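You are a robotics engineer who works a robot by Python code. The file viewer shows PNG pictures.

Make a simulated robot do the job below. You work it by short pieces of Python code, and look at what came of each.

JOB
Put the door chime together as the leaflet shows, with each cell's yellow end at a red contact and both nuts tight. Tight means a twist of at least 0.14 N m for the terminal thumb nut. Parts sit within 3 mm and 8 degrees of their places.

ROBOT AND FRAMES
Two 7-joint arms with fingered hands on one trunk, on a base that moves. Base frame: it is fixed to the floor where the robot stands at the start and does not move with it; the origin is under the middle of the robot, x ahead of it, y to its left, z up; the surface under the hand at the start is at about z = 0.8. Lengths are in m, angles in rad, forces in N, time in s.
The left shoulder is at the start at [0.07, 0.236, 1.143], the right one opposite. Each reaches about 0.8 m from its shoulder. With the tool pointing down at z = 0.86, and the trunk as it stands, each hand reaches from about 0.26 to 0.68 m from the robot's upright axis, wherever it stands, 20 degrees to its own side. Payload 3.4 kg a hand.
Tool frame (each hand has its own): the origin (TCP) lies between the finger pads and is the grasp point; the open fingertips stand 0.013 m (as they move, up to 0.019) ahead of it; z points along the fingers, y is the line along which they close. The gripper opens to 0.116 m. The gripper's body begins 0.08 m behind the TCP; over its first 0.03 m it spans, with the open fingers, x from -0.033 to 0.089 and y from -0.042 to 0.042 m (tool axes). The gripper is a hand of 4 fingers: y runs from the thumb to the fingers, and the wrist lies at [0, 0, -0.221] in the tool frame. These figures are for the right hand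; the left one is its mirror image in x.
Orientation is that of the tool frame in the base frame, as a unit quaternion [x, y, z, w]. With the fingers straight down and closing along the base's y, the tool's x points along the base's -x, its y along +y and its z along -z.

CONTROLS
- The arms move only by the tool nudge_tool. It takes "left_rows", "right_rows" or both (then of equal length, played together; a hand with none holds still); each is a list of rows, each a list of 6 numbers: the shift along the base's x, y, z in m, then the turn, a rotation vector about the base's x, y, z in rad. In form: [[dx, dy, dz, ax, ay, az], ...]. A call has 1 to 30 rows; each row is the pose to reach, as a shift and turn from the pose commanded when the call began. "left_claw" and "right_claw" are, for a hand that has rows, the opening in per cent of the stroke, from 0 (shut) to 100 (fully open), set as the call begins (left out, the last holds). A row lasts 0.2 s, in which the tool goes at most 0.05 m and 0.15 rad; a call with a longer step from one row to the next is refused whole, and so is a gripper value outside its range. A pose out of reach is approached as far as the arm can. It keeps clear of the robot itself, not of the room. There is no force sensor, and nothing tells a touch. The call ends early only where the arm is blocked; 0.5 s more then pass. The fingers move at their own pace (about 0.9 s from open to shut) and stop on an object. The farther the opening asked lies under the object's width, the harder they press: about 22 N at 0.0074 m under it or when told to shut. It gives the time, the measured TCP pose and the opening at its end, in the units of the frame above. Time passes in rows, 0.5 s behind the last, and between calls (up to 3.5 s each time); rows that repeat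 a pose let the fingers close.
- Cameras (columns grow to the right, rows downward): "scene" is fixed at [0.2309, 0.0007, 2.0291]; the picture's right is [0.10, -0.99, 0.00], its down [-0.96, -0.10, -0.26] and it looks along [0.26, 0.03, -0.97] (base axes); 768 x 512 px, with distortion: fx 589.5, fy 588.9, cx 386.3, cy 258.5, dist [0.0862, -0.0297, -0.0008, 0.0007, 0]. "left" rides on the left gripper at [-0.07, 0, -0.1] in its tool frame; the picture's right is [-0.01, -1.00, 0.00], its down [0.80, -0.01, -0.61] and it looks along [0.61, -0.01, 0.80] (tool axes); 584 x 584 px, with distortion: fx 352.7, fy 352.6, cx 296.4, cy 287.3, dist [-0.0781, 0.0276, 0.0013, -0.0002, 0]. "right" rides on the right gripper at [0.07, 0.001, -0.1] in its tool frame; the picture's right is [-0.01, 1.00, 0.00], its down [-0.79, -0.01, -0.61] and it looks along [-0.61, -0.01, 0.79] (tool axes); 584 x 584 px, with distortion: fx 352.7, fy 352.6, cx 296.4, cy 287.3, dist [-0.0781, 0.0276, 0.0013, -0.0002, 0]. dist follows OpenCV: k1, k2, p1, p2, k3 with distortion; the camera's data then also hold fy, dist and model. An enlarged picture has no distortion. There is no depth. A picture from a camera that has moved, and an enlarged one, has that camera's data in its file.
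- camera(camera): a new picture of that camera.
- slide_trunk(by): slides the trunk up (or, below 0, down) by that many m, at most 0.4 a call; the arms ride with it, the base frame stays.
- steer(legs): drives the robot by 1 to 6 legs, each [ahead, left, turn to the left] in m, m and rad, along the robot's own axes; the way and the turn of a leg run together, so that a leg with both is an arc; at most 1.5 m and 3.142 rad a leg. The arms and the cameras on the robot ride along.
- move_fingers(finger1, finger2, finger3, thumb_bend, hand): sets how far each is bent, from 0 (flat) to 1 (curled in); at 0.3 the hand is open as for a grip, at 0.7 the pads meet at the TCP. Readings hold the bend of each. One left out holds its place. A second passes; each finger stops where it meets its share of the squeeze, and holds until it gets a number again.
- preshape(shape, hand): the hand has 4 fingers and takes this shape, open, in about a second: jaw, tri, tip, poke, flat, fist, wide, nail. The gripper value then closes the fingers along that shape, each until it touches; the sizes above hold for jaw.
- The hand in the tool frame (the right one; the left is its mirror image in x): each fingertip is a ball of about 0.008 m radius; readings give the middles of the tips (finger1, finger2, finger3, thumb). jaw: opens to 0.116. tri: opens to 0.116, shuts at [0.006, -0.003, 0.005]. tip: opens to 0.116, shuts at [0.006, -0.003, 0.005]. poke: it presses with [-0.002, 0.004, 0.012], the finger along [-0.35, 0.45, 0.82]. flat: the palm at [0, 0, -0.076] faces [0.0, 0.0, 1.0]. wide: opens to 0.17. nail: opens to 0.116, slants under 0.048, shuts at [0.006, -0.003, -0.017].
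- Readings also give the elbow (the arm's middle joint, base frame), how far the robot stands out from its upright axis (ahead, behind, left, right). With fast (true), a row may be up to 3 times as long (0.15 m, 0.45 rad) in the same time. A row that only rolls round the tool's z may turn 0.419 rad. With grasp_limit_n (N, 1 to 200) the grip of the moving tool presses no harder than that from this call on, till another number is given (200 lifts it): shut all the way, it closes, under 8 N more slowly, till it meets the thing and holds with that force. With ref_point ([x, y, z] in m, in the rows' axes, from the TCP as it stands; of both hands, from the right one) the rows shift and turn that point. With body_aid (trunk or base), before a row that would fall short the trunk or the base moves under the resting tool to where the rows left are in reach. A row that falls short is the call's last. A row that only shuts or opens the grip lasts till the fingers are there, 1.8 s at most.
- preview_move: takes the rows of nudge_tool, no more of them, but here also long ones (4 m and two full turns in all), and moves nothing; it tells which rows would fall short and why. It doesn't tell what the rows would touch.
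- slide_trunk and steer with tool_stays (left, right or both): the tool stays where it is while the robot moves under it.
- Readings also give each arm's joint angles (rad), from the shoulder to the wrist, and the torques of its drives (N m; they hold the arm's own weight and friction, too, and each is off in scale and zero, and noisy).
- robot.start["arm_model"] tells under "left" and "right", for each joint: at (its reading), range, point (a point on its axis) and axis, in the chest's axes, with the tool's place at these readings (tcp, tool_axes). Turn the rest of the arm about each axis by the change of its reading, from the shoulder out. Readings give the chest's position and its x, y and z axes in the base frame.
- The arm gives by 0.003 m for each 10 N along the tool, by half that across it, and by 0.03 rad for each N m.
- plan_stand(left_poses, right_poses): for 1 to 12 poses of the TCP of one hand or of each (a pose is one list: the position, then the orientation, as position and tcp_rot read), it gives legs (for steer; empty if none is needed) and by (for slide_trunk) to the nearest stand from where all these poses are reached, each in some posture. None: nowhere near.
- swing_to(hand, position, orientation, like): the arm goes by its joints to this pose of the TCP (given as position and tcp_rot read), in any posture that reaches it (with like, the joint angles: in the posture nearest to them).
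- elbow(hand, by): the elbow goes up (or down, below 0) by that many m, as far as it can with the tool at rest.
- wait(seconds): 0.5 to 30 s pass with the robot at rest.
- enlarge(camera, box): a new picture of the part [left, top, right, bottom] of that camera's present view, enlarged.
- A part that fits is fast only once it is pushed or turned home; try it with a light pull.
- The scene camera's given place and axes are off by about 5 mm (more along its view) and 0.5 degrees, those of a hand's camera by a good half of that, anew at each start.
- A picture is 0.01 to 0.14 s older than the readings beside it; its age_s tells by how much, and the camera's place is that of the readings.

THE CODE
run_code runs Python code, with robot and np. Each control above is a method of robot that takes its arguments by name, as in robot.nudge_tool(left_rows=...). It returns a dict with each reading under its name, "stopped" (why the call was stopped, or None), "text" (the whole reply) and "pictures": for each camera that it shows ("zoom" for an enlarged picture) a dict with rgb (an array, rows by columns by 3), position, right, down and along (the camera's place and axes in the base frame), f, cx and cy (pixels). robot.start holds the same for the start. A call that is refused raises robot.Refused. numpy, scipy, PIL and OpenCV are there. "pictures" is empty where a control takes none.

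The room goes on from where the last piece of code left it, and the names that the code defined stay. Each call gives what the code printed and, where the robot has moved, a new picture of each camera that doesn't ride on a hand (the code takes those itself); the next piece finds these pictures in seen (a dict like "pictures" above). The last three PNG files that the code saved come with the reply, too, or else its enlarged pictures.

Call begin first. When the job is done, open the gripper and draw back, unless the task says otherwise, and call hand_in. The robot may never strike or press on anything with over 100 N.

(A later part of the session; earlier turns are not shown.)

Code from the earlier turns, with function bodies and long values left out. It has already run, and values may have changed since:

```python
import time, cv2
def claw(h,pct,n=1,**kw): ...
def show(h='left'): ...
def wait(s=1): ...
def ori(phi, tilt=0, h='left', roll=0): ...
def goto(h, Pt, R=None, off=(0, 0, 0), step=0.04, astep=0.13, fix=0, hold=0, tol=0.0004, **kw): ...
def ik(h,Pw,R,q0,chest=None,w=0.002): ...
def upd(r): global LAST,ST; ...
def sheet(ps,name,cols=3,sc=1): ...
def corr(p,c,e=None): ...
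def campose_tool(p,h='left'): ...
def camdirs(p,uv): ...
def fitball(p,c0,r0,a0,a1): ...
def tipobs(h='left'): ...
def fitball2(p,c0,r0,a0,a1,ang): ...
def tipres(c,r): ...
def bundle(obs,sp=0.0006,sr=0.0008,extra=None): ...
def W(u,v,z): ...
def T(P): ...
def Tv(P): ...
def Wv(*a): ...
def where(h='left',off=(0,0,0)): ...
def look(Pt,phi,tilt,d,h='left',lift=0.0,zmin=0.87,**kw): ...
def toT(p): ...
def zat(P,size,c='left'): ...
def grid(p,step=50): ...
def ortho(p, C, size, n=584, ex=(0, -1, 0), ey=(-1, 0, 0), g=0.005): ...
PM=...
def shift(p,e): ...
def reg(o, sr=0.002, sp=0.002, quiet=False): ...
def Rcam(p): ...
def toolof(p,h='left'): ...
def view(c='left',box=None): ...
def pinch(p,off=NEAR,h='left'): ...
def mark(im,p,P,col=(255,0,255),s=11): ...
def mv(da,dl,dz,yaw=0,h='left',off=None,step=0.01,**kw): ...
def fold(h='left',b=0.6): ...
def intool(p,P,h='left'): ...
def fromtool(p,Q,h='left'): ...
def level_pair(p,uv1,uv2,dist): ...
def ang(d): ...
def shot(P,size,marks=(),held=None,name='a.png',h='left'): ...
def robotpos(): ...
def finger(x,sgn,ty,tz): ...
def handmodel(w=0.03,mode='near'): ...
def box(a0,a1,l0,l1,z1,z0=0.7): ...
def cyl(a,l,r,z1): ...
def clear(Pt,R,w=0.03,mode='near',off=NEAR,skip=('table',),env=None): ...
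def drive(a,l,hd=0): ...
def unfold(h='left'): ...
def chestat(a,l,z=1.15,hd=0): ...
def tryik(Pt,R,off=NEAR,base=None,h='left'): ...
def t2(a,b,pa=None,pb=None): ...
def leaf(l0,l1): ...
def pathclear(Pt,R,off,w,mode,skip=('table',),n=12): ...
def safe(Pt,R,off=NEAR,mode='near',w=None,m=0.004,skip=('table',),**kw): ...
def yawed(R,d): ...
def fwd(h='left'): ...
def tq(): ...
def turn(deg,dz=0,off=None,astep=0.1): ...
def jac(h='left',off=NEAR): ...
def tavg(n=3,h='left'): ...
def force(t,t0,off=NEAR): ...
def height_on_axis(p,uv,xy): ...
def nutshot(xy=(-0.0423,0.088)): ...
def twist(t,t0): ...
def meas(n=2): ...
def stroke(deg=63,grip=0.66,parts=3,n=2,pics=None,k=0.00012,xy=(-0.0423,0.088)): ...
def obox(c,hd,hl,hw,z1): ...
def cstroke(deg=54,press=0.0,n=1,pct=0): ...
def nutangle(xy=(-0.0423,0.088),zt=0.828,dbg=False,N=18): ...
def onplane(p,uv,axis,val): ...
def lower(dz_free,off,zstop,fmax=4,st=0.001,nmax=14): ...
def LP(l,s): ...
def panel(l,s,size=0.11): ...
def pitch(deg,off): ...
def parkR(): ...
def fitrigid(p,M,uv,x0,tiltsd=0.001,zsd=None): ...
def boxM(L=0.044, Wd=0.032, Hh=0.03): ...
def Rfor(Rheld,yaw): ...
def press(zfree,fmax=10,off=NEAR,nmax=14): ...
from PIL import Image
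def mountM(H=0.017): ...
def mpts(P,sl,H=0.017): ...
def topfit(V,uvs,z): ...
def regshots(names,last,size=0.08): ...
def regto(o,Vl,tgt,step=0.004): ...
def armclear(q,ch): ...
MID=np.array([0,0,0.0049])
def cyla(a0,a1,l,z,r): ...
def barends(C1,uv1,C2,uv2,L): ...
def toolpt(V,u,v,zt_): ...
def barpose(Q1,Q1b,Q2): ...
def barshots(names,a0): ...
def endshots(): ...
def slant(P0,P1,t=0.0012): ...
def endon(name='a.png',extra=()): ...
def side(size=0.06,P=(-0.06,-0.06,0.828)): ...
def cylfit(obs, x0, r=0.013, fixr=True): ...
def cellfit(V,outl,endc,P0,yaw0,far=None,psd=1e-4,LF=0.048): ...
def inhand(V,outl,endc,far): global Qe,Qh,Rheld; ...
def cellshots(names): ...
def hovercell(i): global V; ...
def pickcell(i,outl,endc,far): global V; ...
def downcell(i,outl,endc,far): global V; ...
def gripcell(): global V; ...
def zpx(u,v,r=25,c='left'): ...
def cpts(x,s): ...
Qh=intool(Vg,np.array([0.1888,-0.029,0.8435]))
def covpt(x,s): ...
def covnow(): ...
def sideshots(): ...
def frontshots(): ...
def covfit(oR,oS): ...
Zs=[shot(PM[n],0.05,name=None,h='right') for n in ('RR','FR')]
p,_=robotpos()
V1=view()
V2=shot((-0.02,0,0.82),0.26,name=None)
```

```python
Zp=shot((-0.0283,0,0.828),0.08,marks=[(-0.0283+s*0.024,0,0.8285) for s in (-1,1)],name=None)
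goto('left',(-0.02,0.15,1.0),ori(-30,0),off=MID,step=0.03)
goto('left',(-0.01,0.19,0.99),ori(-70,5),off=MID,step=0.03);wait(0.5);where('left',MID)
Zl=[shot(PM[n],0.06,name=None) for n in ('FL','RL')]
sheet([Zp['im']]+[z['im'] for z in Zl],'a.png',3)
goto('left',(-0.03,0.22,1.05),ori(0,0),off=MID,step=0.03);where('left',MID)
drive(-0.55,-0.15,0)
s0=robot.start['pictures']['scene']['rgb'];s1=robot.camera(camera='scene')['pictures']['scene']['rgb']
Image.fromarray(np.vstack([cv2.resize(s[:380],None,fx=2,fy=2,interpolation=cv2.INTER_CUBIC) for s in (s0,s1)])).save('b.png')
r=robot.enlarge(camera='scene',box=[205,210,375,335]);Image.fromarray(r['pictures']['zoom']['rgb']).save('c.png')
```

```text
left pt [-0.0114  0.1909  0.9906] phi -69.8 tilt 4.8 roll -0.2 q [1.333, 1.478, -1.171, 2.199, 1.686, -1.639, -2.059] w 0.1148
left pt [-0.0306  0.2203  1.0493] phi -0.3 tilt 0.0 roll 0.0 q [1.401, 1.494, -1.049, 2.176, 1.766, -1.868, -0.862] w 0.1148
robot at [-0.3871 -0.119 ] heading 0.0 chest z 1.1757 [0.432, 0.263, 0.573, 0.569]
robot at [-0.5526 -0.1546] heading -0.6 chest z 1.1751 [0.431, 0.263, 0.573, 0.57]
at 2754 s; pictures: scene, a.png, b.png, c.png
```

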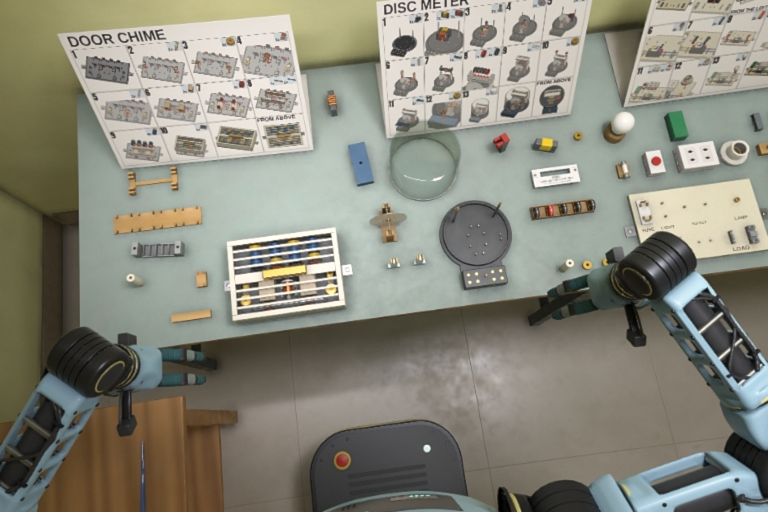

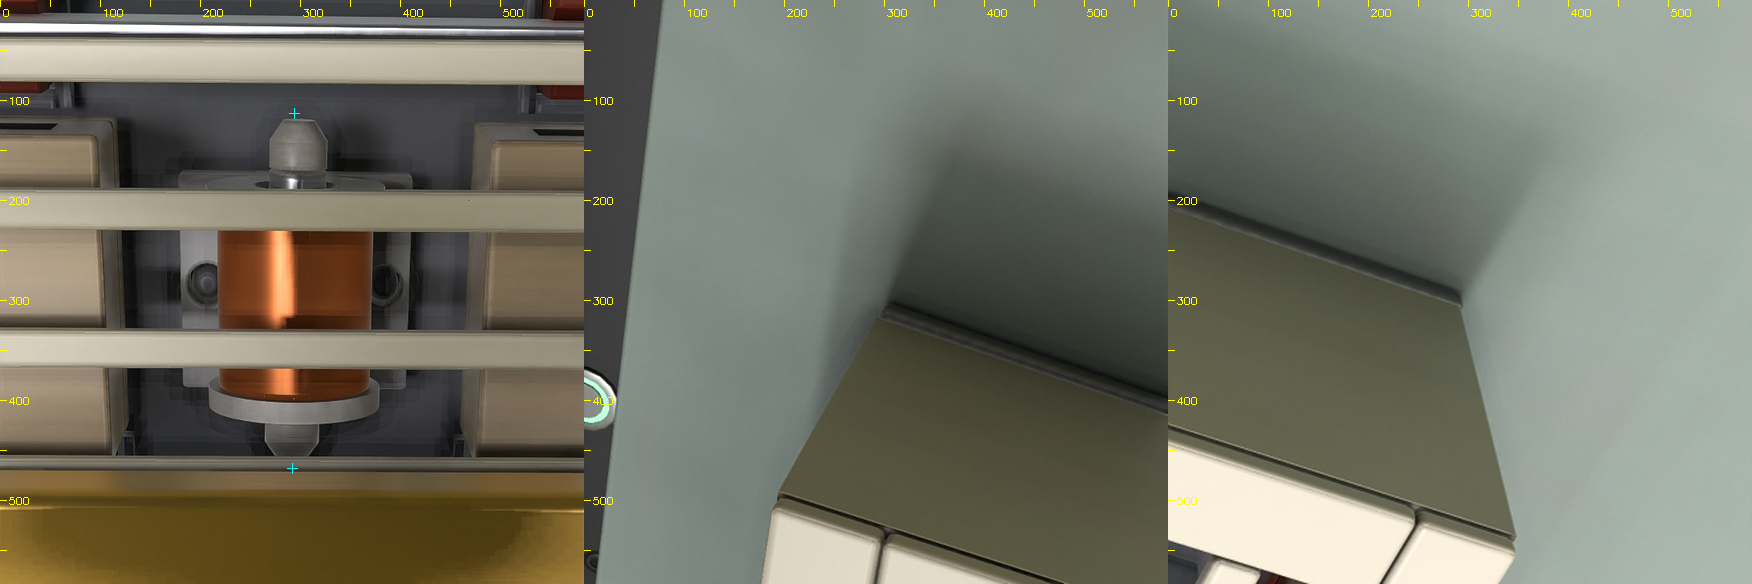

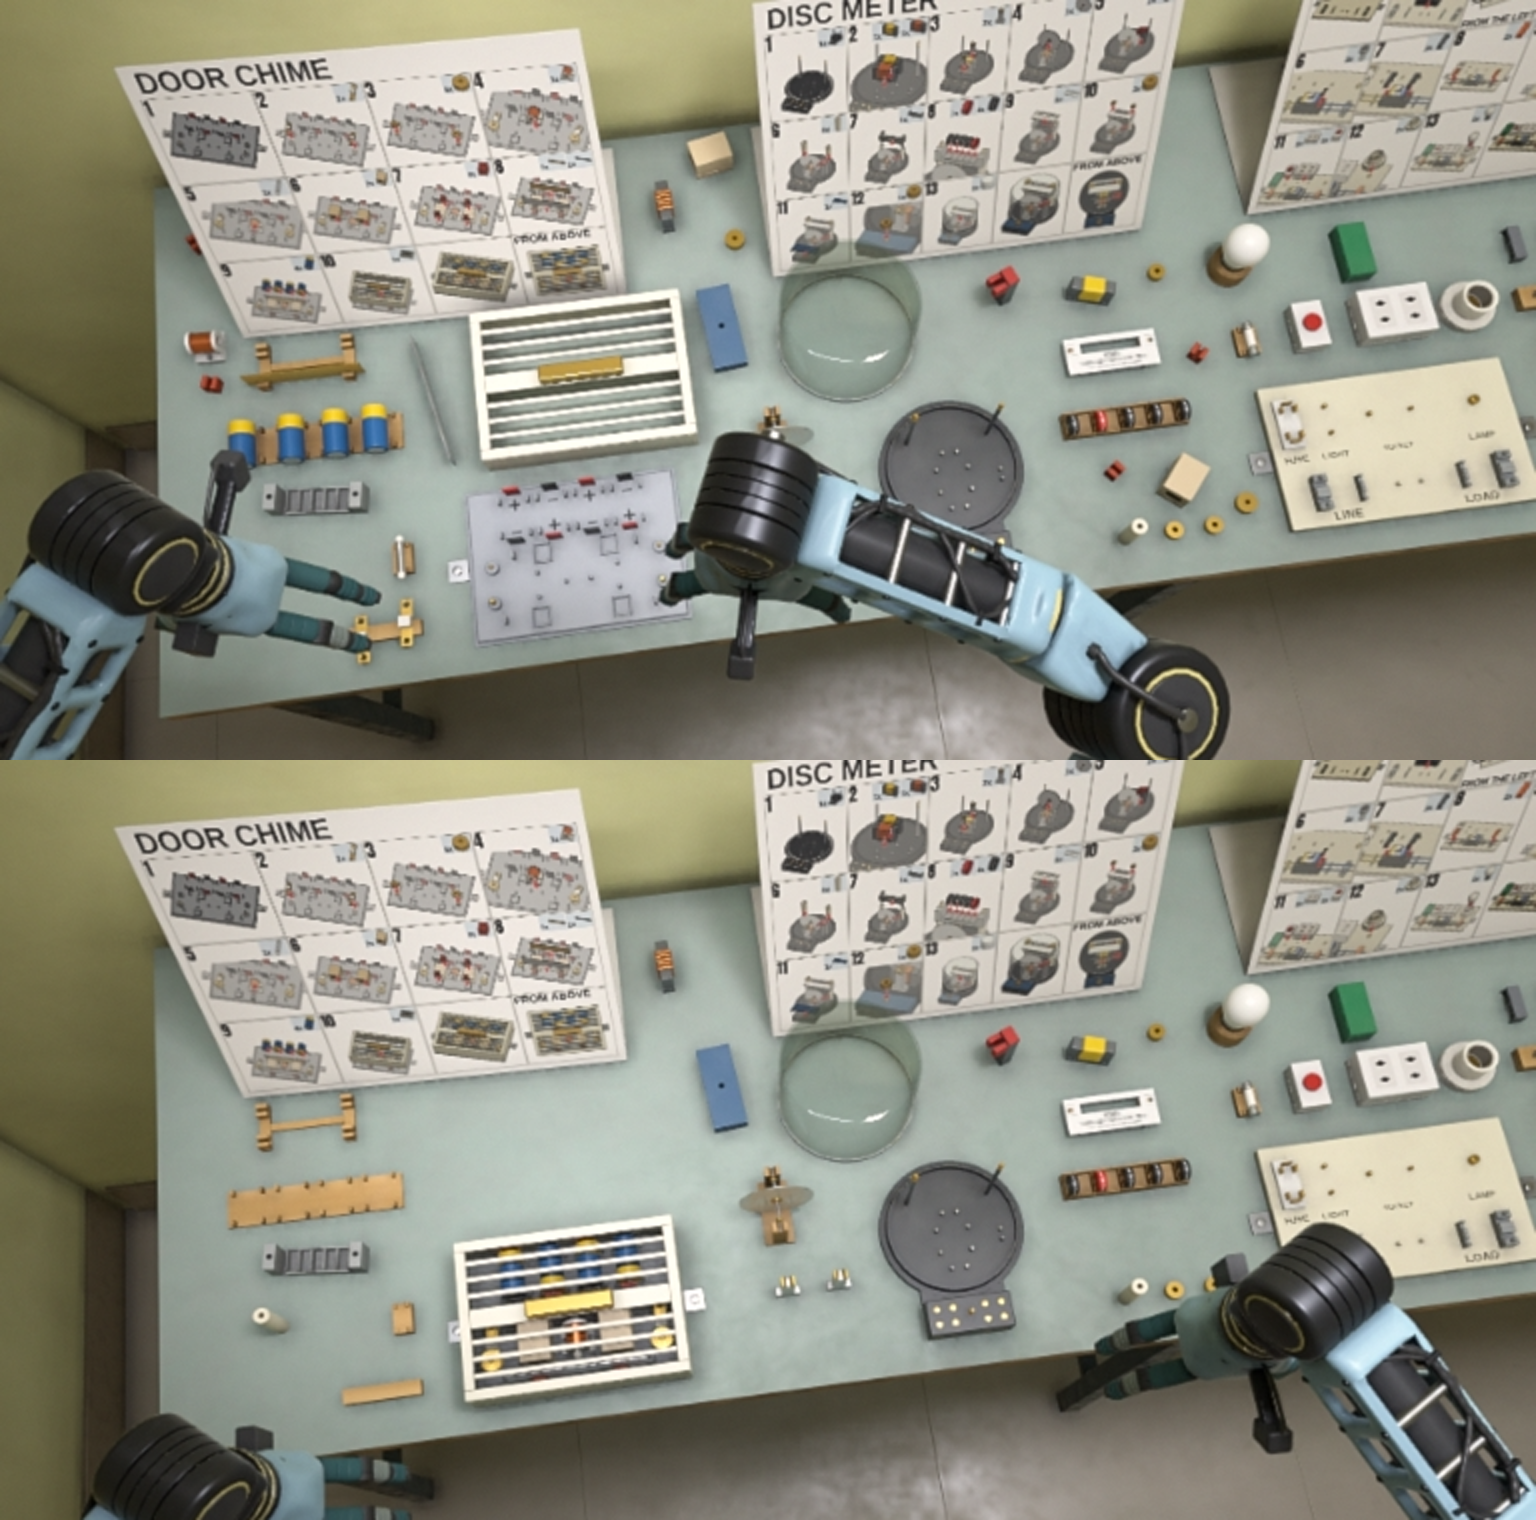

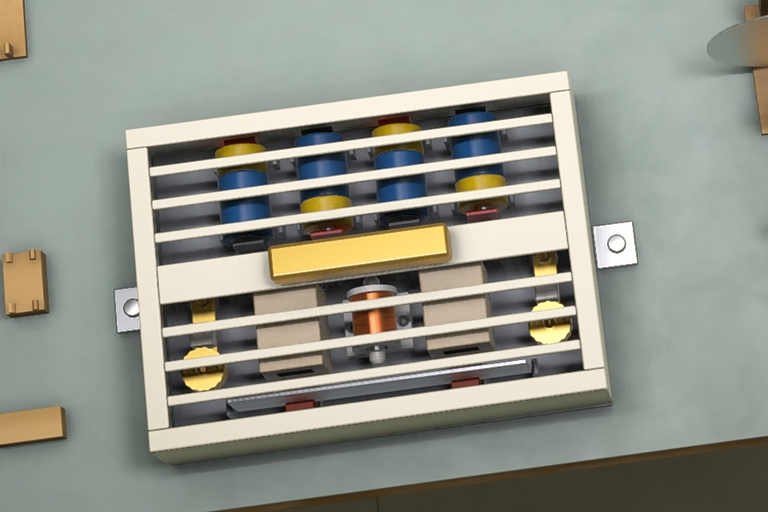

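Request:
hand_in()

```text
Handed in.
```

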